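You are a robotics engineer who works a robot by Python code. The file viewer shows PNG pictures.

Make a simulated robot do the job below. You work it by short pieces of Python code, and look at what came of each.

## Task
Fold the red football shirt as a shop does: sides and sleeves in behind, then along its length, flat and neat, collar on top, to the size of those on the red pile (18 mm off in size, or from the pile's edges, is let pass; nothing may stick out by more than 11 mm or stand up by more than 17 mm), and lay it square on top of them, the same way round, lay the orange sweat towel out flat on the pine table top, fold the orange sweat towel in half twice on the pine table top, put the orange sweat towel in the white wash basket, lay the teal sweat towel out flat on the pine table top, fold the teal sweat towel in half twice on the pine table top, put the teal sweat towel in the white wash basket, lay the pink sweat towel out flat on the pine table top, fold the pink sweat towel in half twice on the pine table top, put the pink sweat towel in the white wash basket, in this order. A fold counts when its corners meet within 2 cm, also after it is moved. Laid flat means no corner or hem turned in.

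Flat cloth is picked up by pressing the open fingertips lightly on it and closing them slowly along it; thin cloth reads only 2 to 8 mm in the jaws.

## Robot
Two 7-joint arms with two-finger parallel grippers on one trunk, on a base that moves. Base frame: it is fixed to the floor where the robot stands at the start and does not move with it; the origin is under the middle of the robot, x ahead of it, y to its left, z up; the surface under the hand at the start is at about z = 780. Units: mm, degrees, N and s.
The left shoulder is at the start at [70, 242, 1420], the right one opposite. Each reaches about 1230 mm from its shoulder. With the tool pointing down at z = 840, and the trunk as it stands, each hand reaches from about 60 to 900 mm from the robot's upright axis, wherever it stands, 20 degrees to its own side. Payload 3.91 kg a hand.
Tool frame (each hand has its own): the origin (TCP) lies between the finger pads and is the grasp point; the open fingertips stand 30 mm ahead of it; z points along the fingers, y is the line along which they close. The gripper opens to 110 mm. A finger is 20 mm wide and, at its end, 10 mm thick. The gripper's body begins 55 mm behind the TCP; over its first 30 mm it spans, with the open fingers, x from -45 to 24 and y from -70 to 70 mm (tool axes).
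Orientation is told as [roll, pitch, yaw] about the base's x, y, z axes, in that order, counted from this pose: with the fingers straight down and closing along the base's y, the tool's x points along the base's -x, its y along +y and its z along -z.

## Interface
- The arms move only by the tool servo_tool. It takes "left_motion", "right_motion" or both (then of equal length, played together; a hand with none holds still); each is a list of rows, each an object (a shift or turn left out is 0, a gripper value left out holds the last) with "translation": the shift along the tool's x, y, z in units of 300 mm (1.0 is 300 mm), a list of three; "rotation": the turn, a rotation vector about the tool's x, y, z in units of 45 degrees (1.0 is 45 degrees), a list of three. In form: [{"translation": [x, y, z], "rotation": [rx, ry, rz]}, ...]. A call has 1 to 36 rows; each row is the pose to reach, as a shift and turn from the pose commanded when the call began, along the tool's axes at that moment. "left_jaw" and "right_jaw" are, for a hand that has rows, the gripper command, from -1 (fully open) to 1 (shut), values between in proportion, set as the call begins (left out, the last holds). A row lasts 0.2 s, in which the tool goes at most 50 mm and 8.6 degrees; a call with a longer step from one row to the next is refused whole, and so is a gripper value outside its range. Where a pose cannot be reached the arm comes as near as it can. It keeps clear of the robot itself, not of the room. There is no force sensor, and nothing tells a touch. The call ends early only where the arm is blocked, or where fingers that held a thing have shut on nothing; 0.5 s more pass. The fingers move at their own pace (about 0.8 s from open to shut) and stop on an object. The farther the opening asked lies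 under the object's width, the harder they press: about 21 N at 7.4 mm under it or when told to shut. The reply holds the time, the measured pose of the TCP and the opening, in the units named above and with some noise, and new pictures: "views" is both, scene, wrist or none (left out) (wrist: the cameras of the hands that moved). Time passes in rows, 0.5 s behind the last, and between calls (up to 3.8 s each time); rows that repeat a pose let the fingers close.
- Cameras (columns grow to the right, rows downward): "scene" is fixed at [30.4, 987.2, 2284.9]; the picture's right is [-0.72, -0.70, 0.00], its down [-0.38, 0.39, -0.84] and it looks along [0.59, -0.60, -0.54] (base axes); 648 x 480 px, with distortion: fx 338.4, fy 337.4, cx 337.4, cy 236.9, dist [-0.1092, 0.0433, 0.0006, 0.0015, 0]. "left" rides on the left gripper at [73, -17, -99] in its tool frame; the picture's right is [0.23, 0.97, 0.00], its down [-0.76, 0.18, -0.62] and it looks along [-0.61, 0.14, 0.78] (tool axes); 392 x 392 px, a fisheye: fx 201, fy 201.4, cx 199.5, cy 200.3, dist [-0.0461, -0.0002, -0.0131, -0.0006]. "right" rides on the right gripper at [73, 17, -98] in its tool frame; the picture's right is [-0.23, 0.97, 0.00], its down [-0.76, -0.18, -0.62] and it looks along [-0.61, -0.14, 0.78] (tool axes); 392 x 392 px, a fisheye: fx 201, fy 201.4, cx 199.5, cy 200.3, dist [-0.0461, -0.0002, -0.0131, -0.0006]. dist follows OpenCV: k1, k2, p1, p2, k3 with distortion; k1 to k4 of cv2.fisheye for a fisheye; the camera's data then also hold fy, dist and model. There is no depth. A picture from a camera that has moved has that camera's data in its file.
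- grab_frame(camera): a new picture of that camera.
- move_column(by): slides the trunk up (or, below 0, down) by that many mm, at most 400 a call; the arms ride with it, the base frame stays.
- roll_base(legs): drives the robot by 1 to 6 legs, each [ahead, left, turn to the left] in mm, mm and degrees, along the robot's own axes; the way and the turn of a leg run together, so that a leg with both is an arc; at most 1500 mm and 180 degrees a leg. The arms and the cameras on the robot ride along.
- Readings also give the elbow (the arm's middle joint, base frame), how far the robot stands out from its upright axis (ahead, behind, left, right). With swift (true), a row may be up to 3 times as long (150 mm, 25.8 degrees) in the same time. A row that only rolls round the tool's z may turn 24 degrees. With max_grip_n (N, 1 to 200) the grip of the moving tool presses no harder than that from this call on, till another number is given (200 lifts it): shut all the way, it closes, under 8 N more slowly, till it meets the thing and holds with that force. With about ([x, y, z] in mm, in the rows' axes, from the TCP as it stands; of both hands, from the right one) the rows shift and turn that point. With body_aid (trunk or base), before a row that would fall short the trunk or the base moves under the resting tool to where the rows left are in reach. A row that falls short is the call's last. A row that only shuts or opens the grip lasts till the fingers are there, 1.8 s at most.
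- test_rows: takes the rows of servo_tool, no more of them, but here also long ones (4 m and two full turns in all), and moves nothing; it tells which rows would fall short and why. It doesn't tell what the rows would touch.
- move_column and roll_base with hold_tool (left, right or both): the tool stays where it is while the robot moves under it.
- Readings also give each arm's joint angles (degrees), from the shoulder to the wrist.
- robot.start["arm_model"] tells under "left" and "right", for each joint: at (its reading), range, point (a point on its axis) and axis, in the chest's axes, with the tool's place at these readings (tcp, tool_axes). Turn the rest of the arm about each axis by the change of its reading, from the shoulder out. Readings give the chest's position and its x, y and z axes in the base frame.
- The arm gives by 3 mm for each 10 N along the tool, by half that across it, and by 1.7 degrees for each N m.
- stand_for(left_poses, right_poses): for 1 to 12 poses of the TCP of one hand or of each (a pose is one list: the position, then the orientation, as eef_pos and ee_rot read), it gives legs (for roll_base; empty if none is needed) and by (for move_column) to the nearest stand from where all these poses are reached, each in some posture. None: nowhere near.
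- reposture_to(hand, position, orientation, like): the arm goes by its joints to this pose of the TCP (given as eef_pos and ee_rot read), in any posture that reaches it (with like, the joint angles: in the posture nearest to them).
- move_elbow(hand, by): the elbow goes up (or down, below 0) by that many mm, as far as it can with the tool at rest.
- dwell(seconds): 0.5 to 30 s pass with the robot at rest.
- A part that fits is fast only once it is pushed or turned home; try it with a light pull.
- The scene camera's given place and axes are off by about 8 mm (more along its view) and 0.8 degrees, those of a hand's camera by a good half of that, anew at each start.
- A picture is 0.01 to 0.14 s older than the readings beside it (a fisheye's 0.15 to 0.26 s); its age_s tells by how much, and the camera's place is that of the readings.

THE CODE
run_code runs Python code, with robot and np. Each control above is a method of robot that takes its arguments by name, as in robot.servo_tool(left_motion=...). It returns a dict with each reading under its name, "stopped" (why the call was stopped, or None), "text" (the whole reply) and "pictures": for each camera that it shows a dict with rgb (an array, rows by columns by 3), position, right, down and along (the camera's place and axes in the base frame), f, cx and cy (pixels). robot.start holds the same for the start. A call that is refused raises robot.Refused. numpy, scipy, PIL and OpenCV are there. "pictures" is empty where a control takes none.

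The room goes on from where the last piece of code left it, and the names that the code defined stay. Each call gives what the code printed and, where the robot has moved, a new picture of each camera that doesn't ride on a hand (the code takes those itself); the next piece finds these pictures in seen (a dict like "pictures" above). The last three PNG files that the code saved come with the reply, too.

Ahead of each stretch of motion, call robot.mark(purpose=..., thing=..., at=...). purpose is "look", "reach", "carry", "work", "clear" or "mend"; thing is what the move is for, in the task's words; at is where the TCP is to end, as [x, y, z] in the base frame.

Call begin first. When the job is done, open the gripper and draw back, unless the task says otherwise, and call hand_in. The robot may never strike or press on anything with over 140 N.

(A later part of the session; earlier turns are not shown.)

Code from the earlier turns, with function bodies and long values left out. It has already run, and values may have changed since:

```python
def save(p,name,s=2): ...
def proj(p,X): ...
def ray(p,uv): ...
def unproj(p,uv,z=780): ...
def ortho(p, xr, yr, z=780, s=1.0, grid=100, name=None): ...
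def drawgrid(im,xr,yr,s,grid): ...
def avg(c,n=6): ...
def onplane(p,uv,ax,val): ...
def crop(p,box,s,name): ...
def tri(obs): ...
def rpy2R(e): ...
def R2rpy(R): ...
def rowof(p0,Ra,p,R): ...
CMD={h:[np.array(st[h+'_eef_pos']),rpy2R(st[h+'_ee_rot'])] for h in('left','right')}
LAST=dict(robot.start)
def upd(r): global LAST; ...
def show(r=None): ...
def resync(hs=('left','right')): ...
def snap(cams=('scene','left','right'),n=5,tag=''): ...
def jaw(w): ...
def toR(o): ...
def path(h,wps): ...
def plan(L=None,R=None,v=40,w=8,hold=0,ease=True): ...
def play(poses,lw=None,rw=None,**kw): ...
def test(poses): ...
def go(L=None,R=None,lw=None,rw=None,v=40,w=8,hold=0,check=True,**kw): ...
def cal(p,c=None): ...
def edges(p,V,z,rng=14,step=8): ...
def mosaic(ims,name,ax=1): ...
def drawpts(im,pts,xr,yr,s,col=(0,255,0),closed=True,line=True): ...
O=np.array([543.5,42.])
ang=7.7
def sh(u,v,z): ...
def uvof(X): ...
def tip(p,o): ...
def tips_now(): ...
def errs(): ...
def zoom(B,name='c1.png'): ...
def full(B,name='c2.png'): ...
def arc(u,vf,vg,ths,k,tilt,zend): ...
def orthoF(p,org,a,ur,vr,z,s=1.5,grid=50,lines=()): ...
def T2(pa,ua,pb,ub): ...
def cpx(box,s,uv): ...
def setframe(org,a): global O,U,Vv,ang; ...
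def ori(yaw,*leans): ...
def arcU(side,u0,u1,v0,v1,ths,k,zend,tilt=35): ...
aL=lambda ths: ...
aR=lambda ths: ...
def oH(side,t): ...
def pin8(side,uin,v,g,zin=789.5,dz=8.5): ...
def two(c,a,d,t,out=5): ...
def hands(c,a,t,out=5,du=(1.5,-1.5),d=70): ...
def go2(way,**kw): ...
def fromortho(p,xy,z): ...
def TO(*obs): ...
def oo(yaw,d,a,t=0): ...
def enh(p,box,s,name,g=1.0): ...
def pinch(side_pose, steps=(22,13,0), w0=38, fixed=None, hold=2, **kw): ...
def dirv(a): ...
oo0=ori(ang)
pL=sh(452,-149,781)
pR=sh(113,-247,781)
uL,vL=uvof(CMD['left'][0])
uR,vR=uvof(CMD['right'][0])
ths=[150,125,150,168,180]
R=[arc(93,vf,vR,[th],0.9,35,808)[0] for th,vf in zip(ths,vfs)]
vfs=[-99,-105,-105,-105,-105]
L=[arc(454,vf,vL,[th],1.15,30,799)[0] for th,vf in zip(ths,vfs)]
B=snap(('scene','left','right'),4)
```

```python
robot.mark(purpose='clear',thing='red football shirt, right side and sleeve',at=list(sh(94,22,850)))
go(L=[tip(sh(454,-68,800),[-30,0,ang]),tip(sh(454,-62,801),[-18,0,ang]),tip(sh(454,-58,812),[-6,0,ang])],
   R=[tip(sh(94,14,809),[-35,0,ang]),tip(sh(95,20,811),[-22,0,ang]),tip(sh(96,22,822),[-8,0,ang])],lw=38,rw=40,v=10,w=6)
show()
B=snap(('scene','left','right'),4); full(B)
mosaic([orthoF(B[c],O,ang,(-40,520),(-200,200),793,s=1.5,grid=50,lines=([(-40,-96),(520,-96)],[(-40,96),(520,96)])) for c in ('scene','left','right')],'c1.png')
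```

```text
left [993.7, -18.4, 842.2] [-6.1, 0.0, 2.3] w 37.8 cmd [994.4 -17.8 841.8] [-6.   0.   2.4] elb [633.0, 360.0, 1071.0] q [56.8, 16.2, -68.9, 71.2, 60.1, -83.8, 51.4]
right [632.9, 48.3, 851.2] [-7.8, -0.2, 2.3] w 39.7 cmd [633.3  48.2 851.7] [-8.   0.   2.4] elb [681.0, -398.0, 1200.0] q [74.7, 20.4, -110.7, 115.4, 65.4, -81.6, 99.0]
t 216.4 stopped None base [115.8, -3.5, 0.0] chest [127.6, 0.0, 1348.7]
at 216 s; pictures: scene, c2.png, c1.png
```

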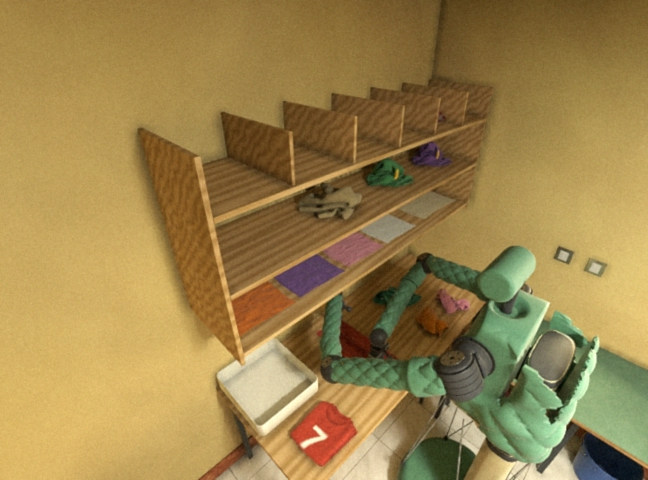

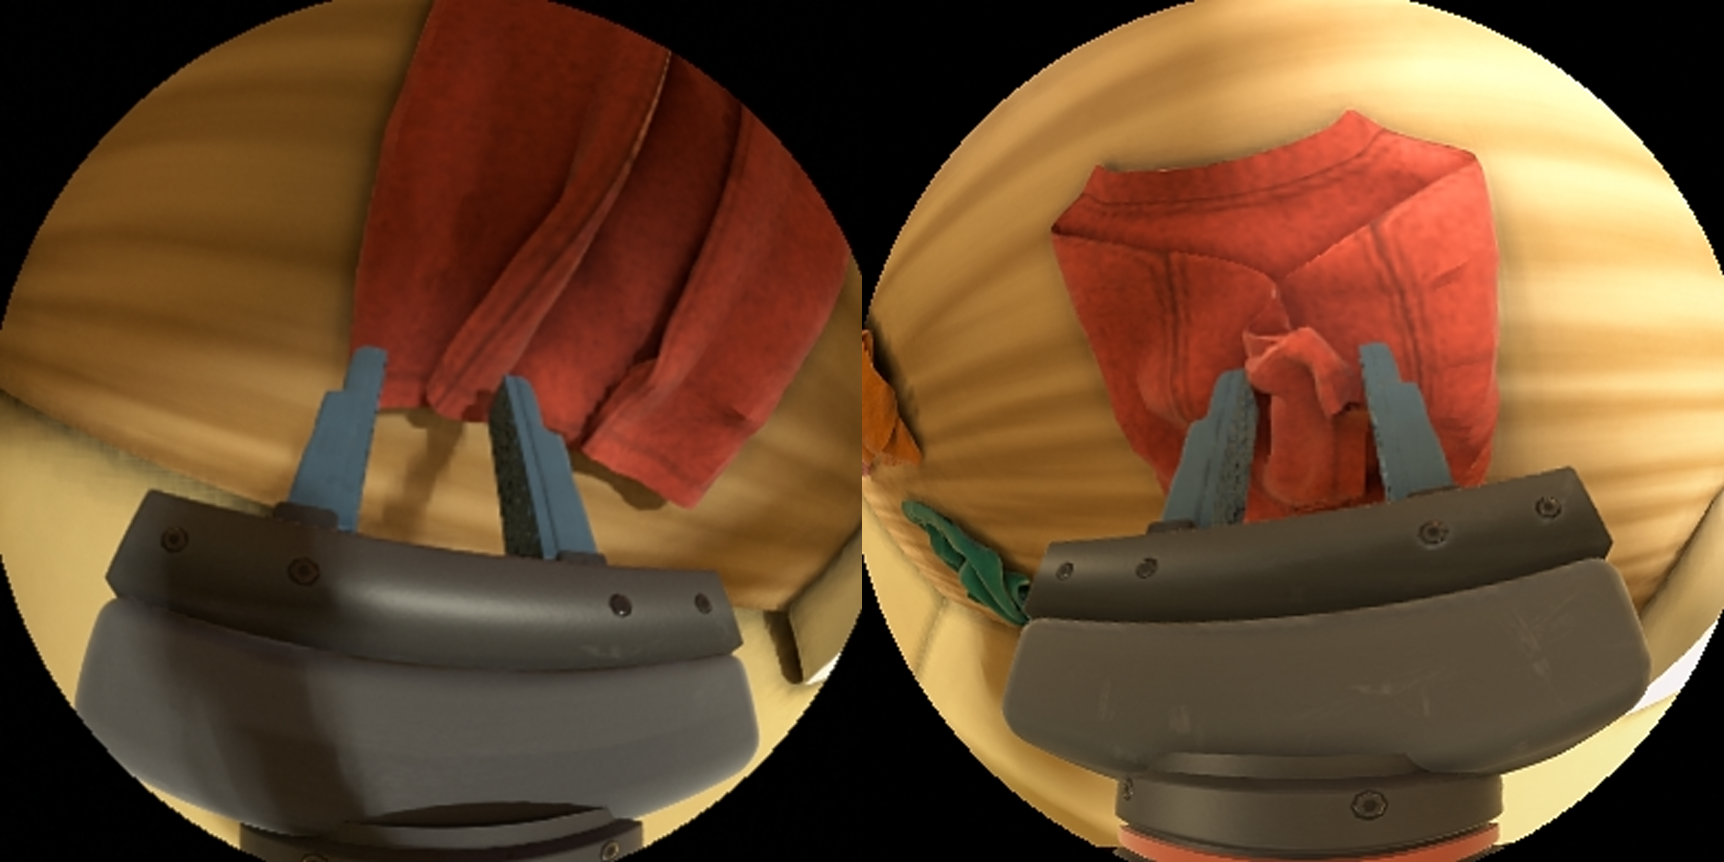

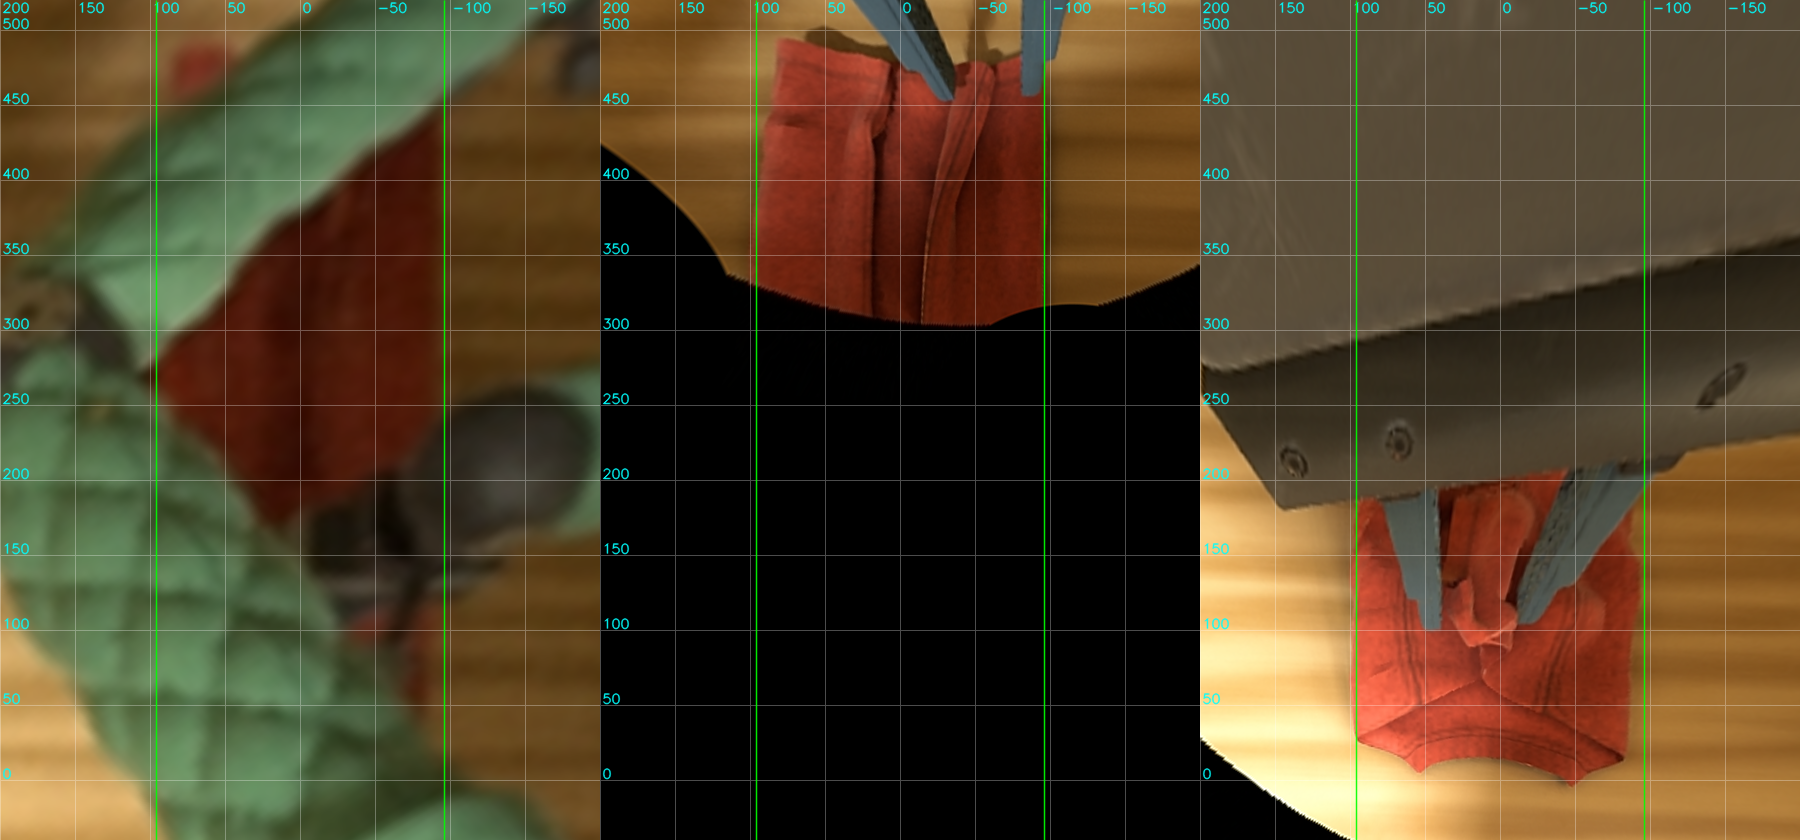

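```python
B1=B
robot.mark(purpose='mend',thing='red football shirt, right sleeve',at=list(sh(135,30,885)))
go(R=[tip(sh(100,22,845),[-4,0,ang]),tip(sh(150,35,862),[0,0,ang])],v=25)
B=snap(('scene','right'),4); 
mosaic([enh(p,(110,60,300,240),5,None,0.6) for p in (B1['right'],B['right'])],'c2.png')
mosaic([orthoF(p,O,ang,(0,280),(-120,120),805,s=3.2,grid=20) for p in (B1['right'],B['right'])],'c1.png')
```

```text
at 218 s; pictures: scene, c2.png, c1.png
```

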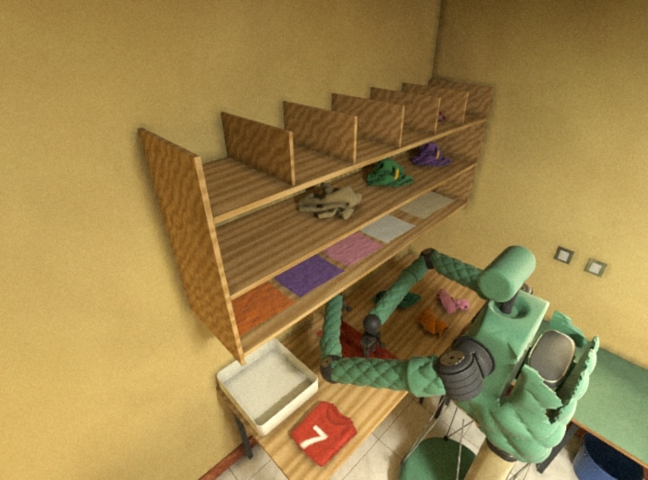

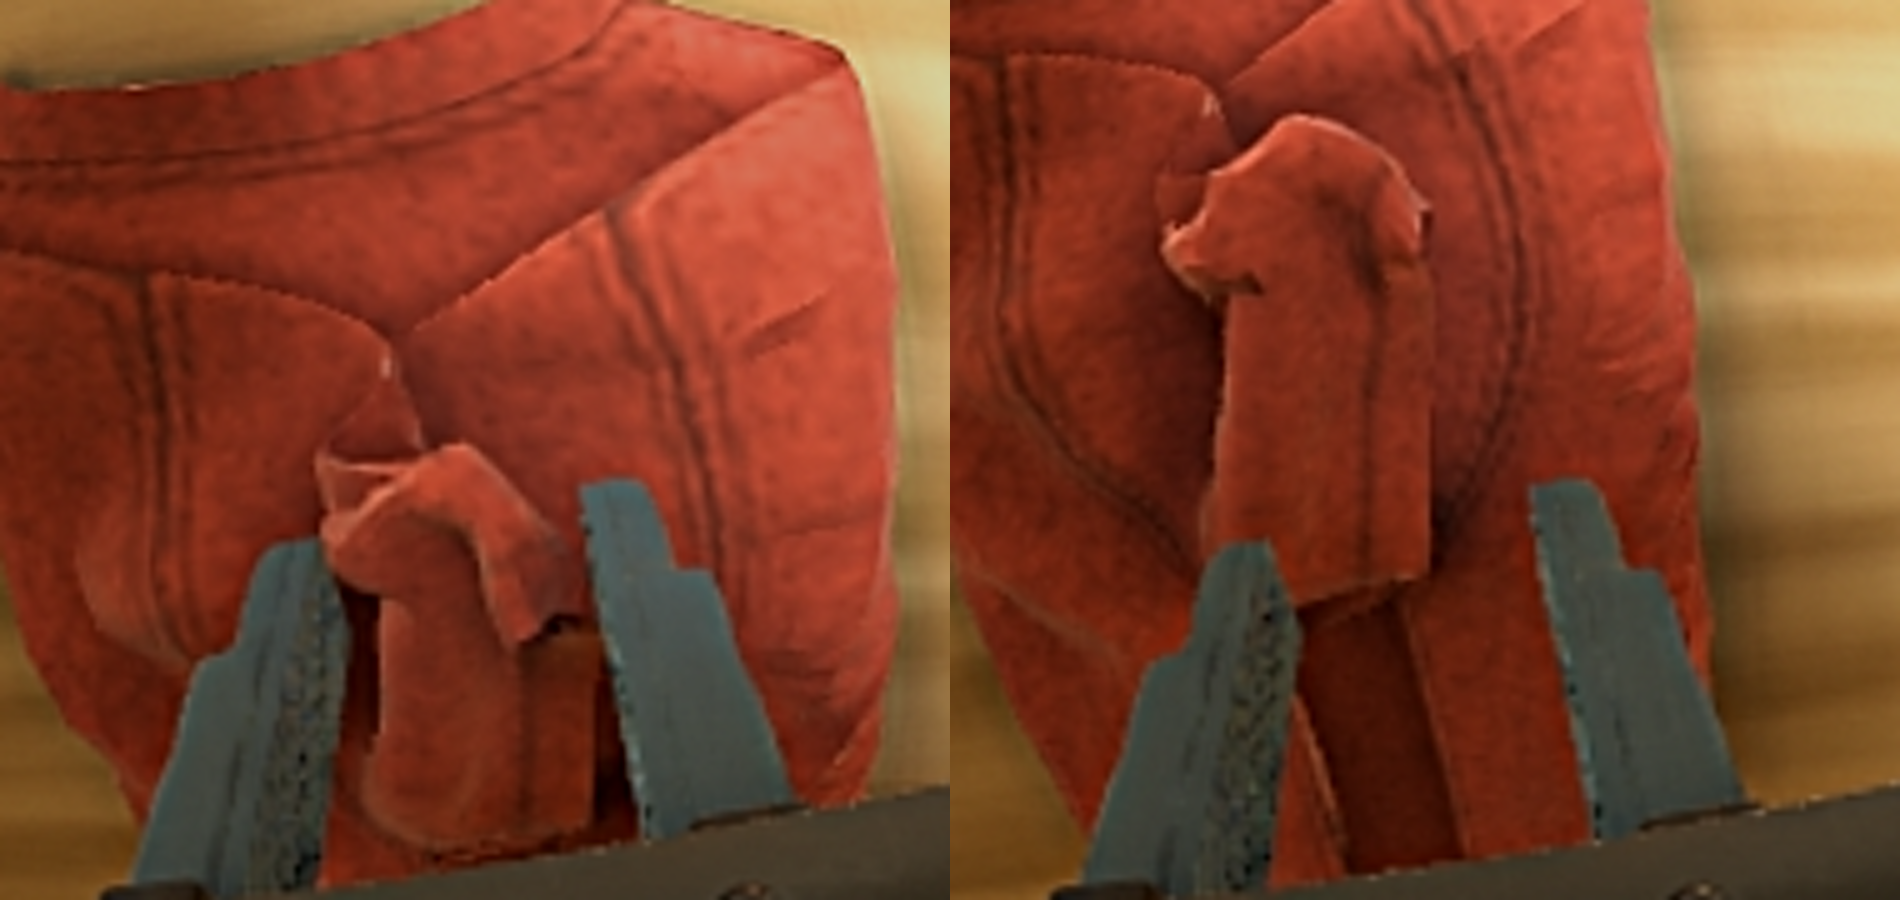

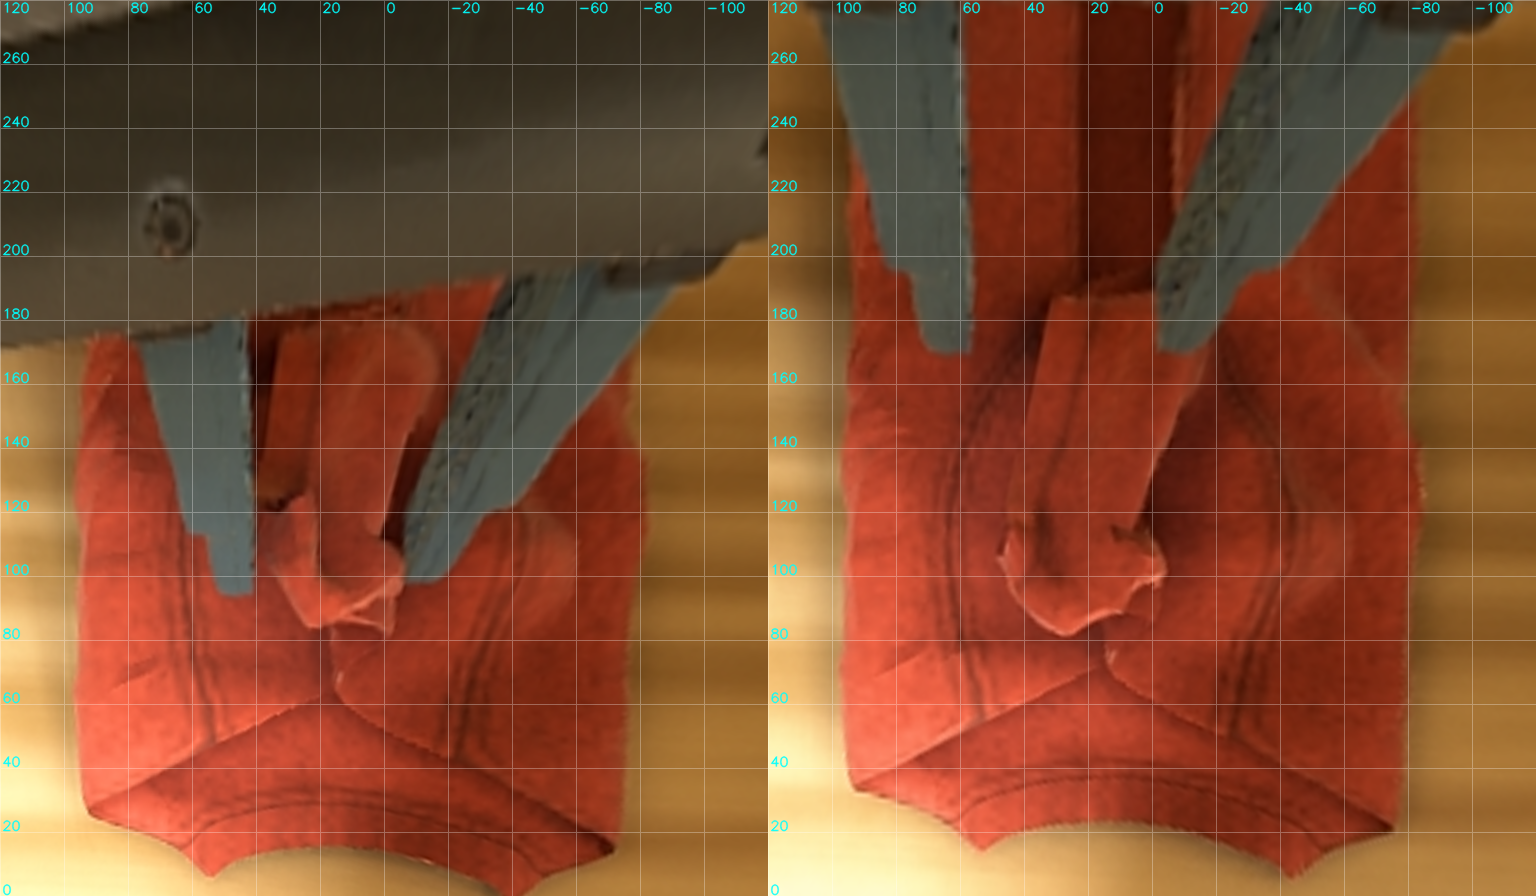

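```python
def TF(z,*obs):
    X,e=TO(*[(p,sh(u,v,z)[:2],z) for p,(u,v) in obs]); return uvof(X).round(1),X[2],e
a,b=B1['right'],B['right']
print('cuff low corner',TF(805,(a,(175,32)),(b,(187,32))))
print('cuff at tip',TF(805,(a,(124,39)),(b,(116,44))))
print('tip top',TF(805,(a,(84,22)),(b,(82,28))))
print('pleat root',TF(805,(a,(68,14)),(b,(74,13))))
print('shoulder R',TF(805,(a,(14,-72)),(b,(21,-75))))
print('shoulder L',TF(805,(a,(26,92)),(b,(34,93))))
print('neck L',TF(805,(a,(7,54)),(b,(14,54))))
print('neck R',TF(805,(a,(-2,-41)),(b,(6,-44))))
print('seam R',TF(805,(a,(42,-23)),(b,(50,-24))))
```

```text
cuff low corner (array([202. ,  28.6]), np.float64(779.2), np.float64(0.7))
cuff at tip (array([111.7,  43. ]), np.float64(823.0), np.float64(2.2))
tip top (array([80.9, 26.5]), np.float64(813.7), np.float64(3.3))
pleat root (array([74. ,  9.2]), np.float64(787.4), np.float64(0.3))
shoulder R (array([ 14. , -91.1]), np.float64(781.6), np.float64(0.8))
shoulder L (array([27.7, 99.3]), np.float64(774.1), np.float64(0.3))
neck L (array([ 5.1, 53.8]), np.float64(776.3), np.float64(0.6))
neck R (array([ -5.4, -59.8]), np.float64(774.6), np.float64(0.9))
seam R (array([ 46.4, -34.7]), np.float64(780.7), np.float64(1.3))
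at 218 s; pictures: none, as the robot has not moved
```

```python
oRb=ori(ang+82); oLb=ori(ang-90+12)
go(R=[tip(sh(145,15,850),ori(ang+50)),tip(sh(137,2,822),oRb),tip(sh(137,4,799),oRb)],
   L=[tip(sh(445,-62,825),ori(ang-45)),tip(sh(436,-72,812),oLb),tip(sh(436,-70,793),oLb)],lw=38,rw=38,v=22,w=8.4)
go(R=[tip(sh(138,28,798.5),oRb),tip(sh(139,50,800),oRb),tip(sh(139,57,812),oRb),tip(sh(150,45,850),ori(ang+88))],
   L=[tip(sh(436,-50,792),oLb),tip(sh(436,-30,793),oLb),tip(sh(437,-22,804),oLb),tip(sh(445,20,835),ori(ang-88))],v=16)
show()
B=snap(('scene','left','right'),4); full(B)
mosaic([orthoF(B[c],O,ang,(-40,520),(-200,200),795,s=1.5,grid=50,lines=([(-40,-96),(520,-96)],[(-40,96),(520,96)])) for c in ('scene','left','right')],'c1.png')
```

```text
left [981.4, 57.2, 865.0] [-0.3, -0.1, -85.5] w 37.8 cmd [982.3  56.6 865. ] [  0.    0.  -85.6] elb [646.0, 431.0, 1139.0] q [64.9, 24.2, -81.5, 77.5, 67.9, -82.8, -32.5]
right [686.9, 70.1, 879.2] [0.0, -0.1, 90.4] w 36.7 cmd [686.5  69.2 880. ] [ 0.   0.  90.4] elb [701.0, -387.0, 1280.0] q [84.1, 19.0, -115.6, 112.1, 72.8, -67.0, 7.5]
t 224.3 stopped None base [115.8, -3.5, 0.0] chest [128.1, 0.9, 1349.3]
at 224 s; pictures: scene, c2.png, c1.png
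```

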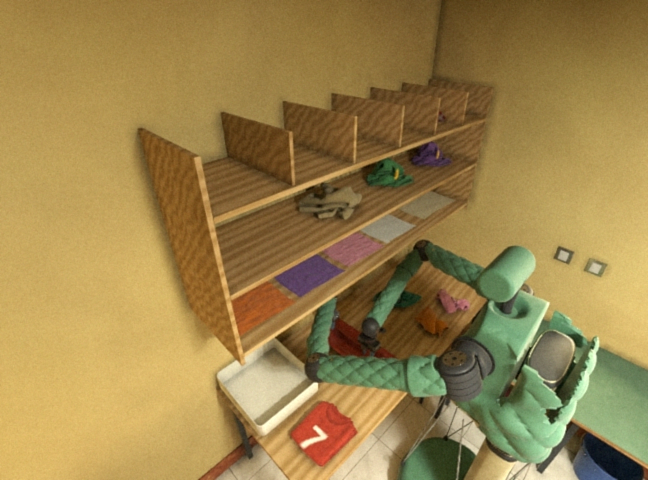

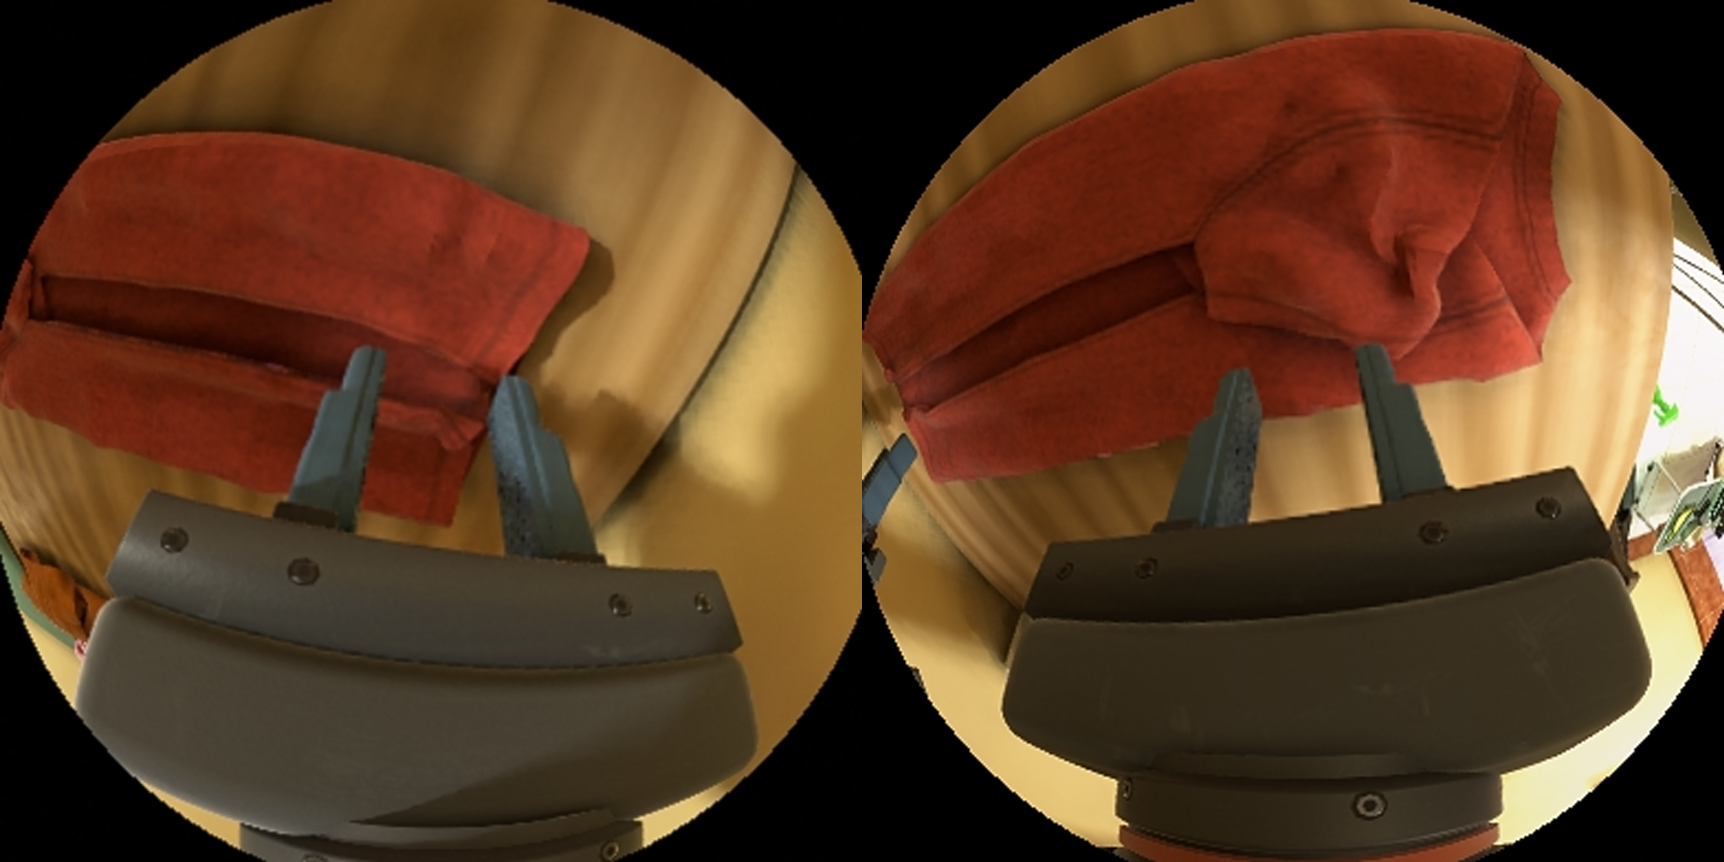

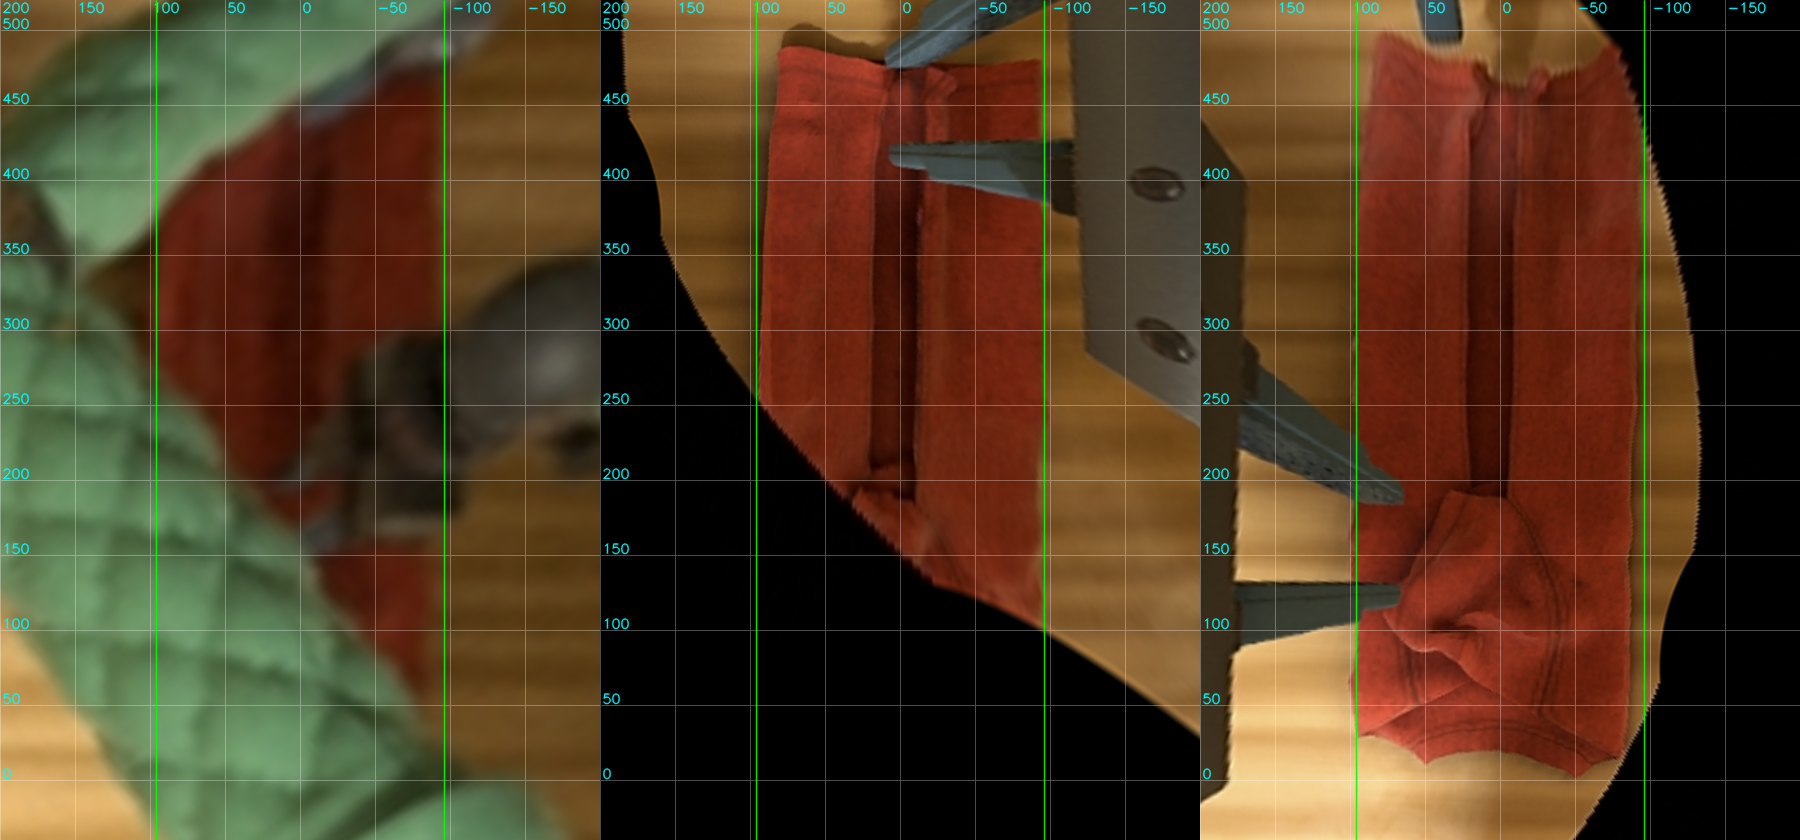

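```python
robot.mark(purpose='reach',thing='red football shirt, hem',at=list(sh(462,-66,813)))
upd(robot.move_elbow(hand='right',by=-220)); show()
go(L=[tip(sh(455,45,836),oH(1,0)),tip(sh(466,58,828),oH(1,0))],R=[tip(sh(300,-50,858),oH(-1,0)),tip(sh(462,-66,828),oH(-1,0))],lw=34,rw=34,v=45)
show()
B=snap(('scene','left','right'),4); full(B)
mosaic([orthoF(B[c],O,ang,(300,520),(-130,130),791,s=3,grid=20) for c in ('left','right')],'c1.png')
```

```text
left [981.2, 56.9, 865.2] [-0.3, -0.1, -85.5] w 37.8 cmd [982.3  56.6 865. ] [  0.    0.  -85.6] elb [646.0, 430.0, 1139.0] q [64.9, 24.1, -81.5, 77.4, 67.9, -82.8, -32.6]
right [686.7, 69.7, 879.3] [0.2, -0.1, 90.4] w 36.7 cmd [686.5  69.2 880. ] [ 0.   0.  90.4] elb [600.0, -425.0, 1056.0] q [54.2, 23.6, -82.7, 112.0, 56.5, -94.5, -5.6]
t 226.2 stopped None base [115.9, -3.5, 0.0] chest [127.2, 0.4, 1349.1]
left [1000.3, 98.5, 858.2] [0.1, -5.0, -87.7] w 34.0 cmd [1001.6   98.1  857.9] [  0.   -5.  -87.6] elb [631.0, 458.0, 1134.0] q [63.5, 27.3, -79.0, 76.3, 70.3, -78.6, -40.1]
right [1003.1, -30.9, 857.3] [0.1, -4.9, 92.4] w 33.8 cmd [1003.   -31.2  857.9] [ 0.  -5.  92.4] elb [643.0, -403.0, 1112.0] q [61.7, 21.1, -75.4, 72.9, 66.8, -81.6, -43.3]
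t 228.4 stopped None base [115.8, -3.5, 0.0] chest [129.3, 1.0, 1349.1]
at 228 s; pictures: scene, c2.png, c1.png
```

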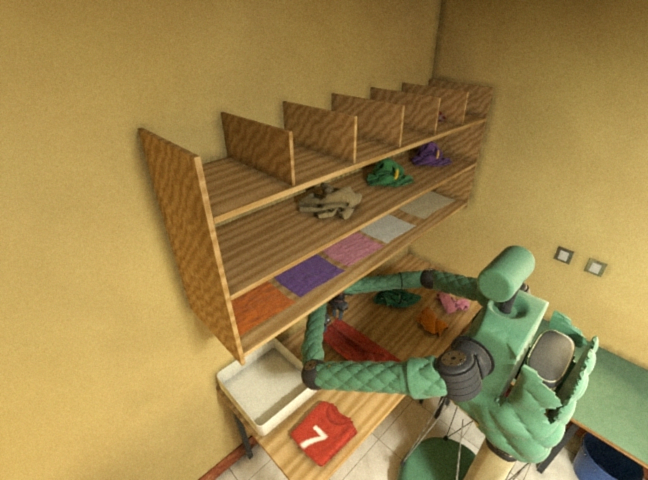

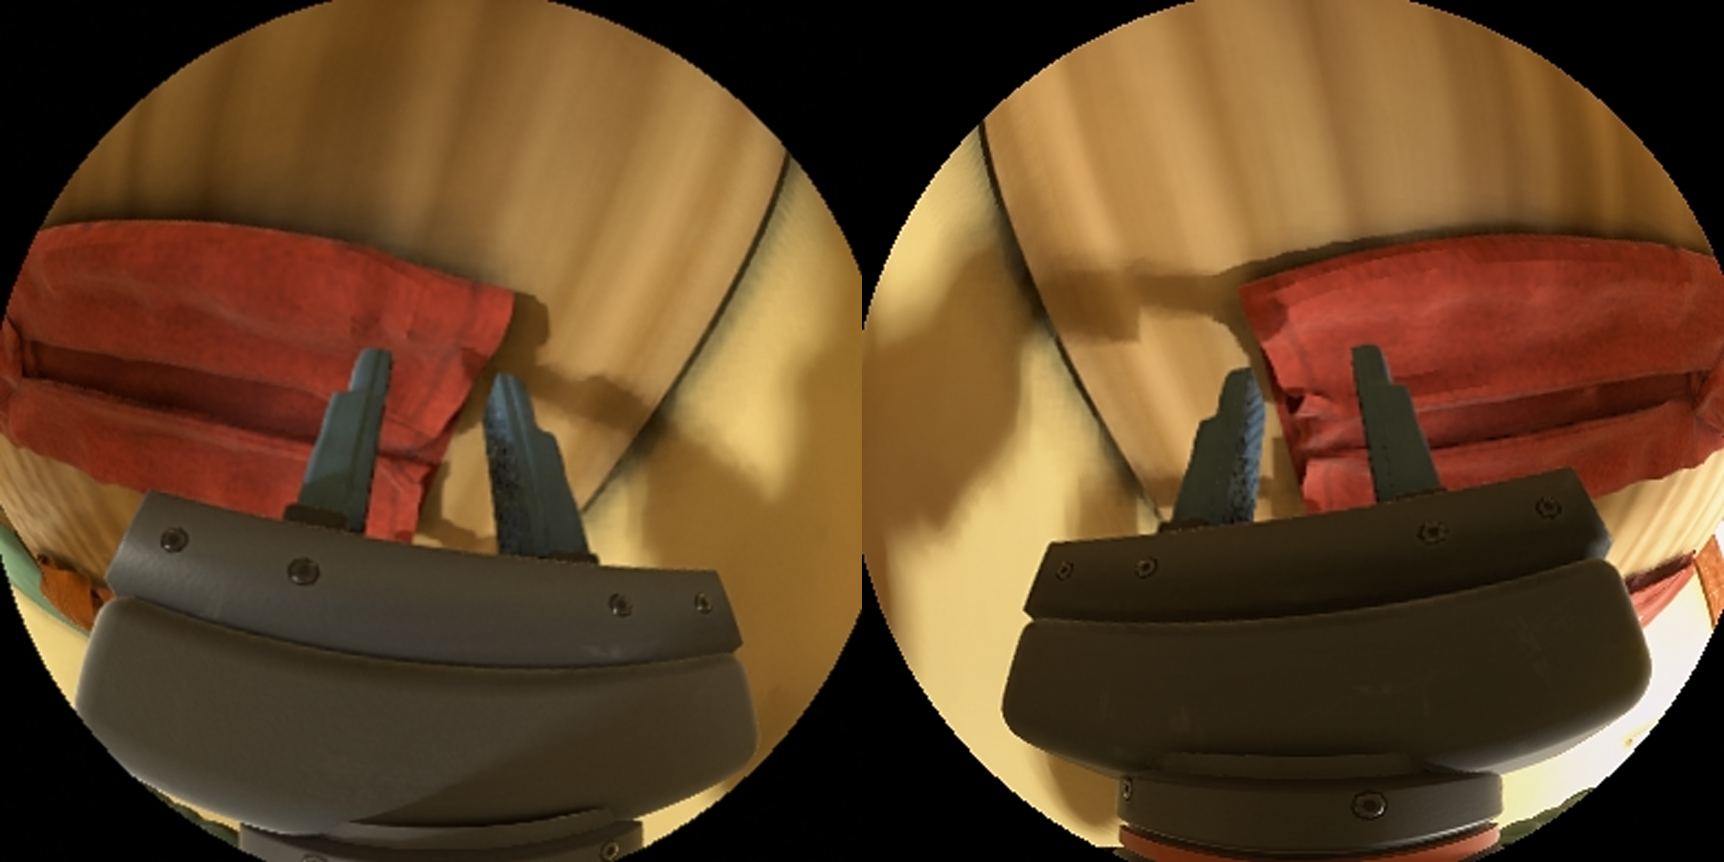

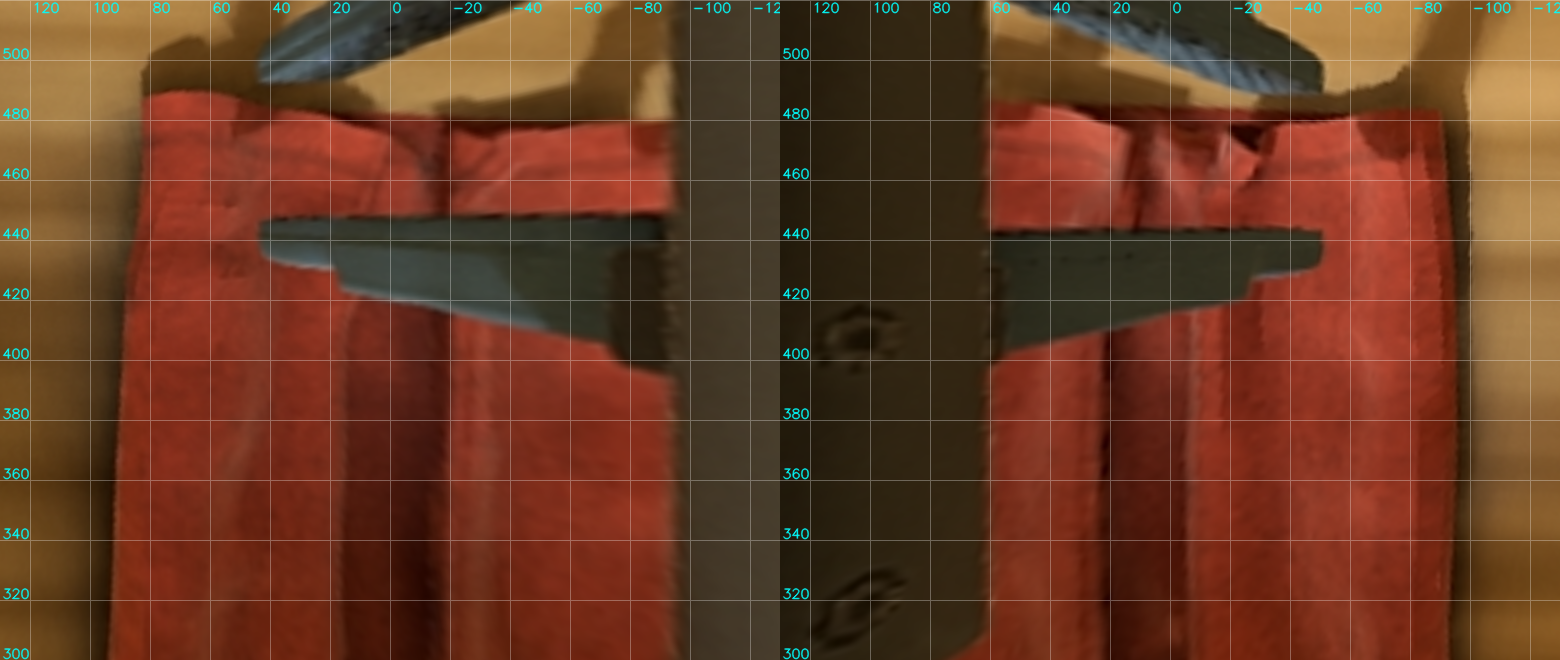

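```python
pL=sh(466,57,782.5); pR=sh(460,-65,782.5)
go(L=[tip(pL+[0,0,20],oH(1,0)),tip(pL,oH(1,0))],R=[tip(pR+[0,0,20],oH(-1,0)),tip(pR,oH(-1,0))],lw=36,rw=36,v=22,hold=1)
pinch({'left':(pL,oH(1,0)),'right':(pR,oH(-1,0))},w0=35,steps=(24,15,0),fixed={'left':dirv(ang+180),'right':dirv(ang+180)})
print(LAST['left_width'],LAST['right_width'])
robot.mark(purpose='work',thing='red football shirt, length fold',at=list(sh(42,0,835)))
FL=(1,451,46,57,67); FR=(-1,445,39,-65,-55)
go(L=arcU(*FL,[12,25,40],.72,806),R=arcU(*FR,[12,25,40],.72,806),v=28)
show()
B=snap(('left','right'),4); full(B)
```

```text
8.1 7.0
left [938.3, 97.7, 913.6] [-0.1, -5.4, -87.8] w 7.6 cmd [939.2  96.7 913.3] [  0.   -5.  -87.6] elb [614.0, 504.0, 1151.0] q [64.3, 32.7, -78.4, 89.7, 71.0, -82.3, -32.8]
right [938.6, -30.1, 913.0] [-0.1, -4.9, 92.4] w 6.5 cmd [938.4 -30.7 913.5] [ 0.  -5.  92.4] elb [629.0, -449.0, 1121.0] q [61.6, 26.2, -74.5, 87.2, 66.9, -86.2, -35.2]
t 234.3 stopped None base [115.9, -3.5, 0.0] chest [127.9, 0.8, 1349.7]
at 234 s; pictures: scene, c2.png
```

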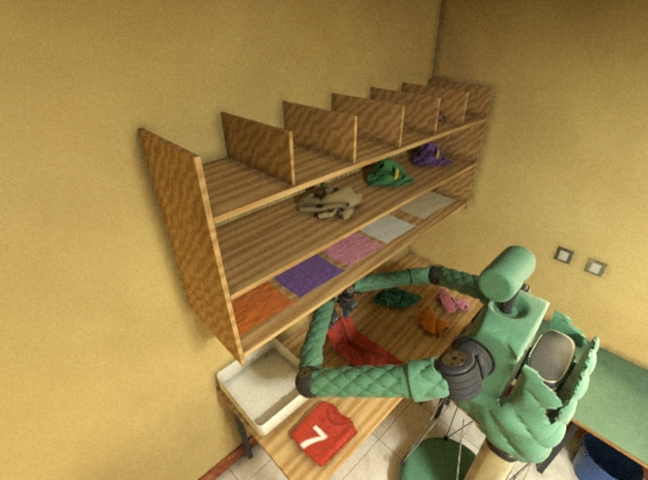

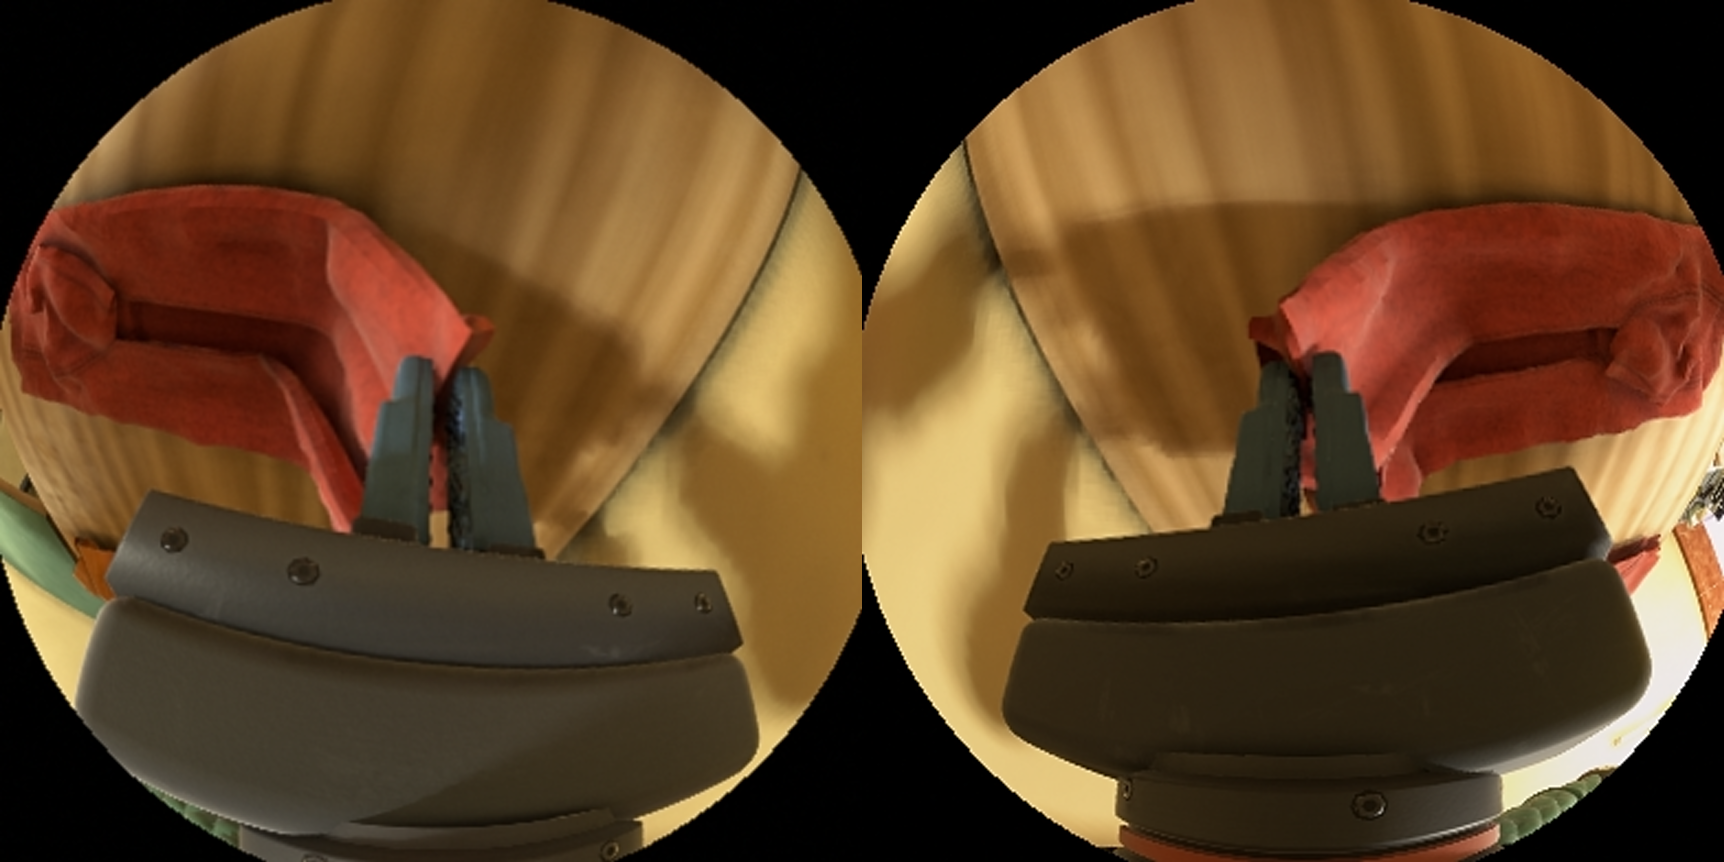

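```python
ths=[55,75,95,115,135,155,170,180]
go(L=arcU(*FL,ths,.72,808),R=arcU(*FR,ths,.72,808),v=30)
show()
B=snap(('scene','left','right'),4); full(B)
mosaic([orthoF(B[c],O,ang,(-60,300),(-150,150),795,s=2,grid=20) for c in ('scene','left','right')],'c1.png')
print([ (c,uvof(cal(B[c])['position']).round(),cal(B[c])['position'][2].round()) for c in ('left','right')])
```

```text
left [563.4, 89.5, 832.5] [35.0, -4.5, -90.6] w 7.0 cmd [564.4  88.8 832.5] [ 35.1  -4.1 -90.5] elb [462.0, 599.0, 1051.0] q [43.7, 45.0, -97.8, 135.0, 2.4, -85.5, 7.6]
right [562.7, -37.8, 831.5] [-35.1, -4.1, 95.5] w 6.5 cmd [562.8 -38.6 832.5] [-35.1  -4.1  95.3] elb [475.0, -559.0, 1020.0] q [41.9, 39.6, -95.8, 133.1, 2.5, -86.6, 2.5]
t 238.2 stopped None base [115.9, -3.5, 0.0] chest [121.8, 0.4, 1349.2]
[('left', array([-38., 153.]), np.float64(897.0)), ('right', array([ -50., -142.]), np.float64(905.0))]
at 238 s; pictures: scene, c2.png, c1.png
```

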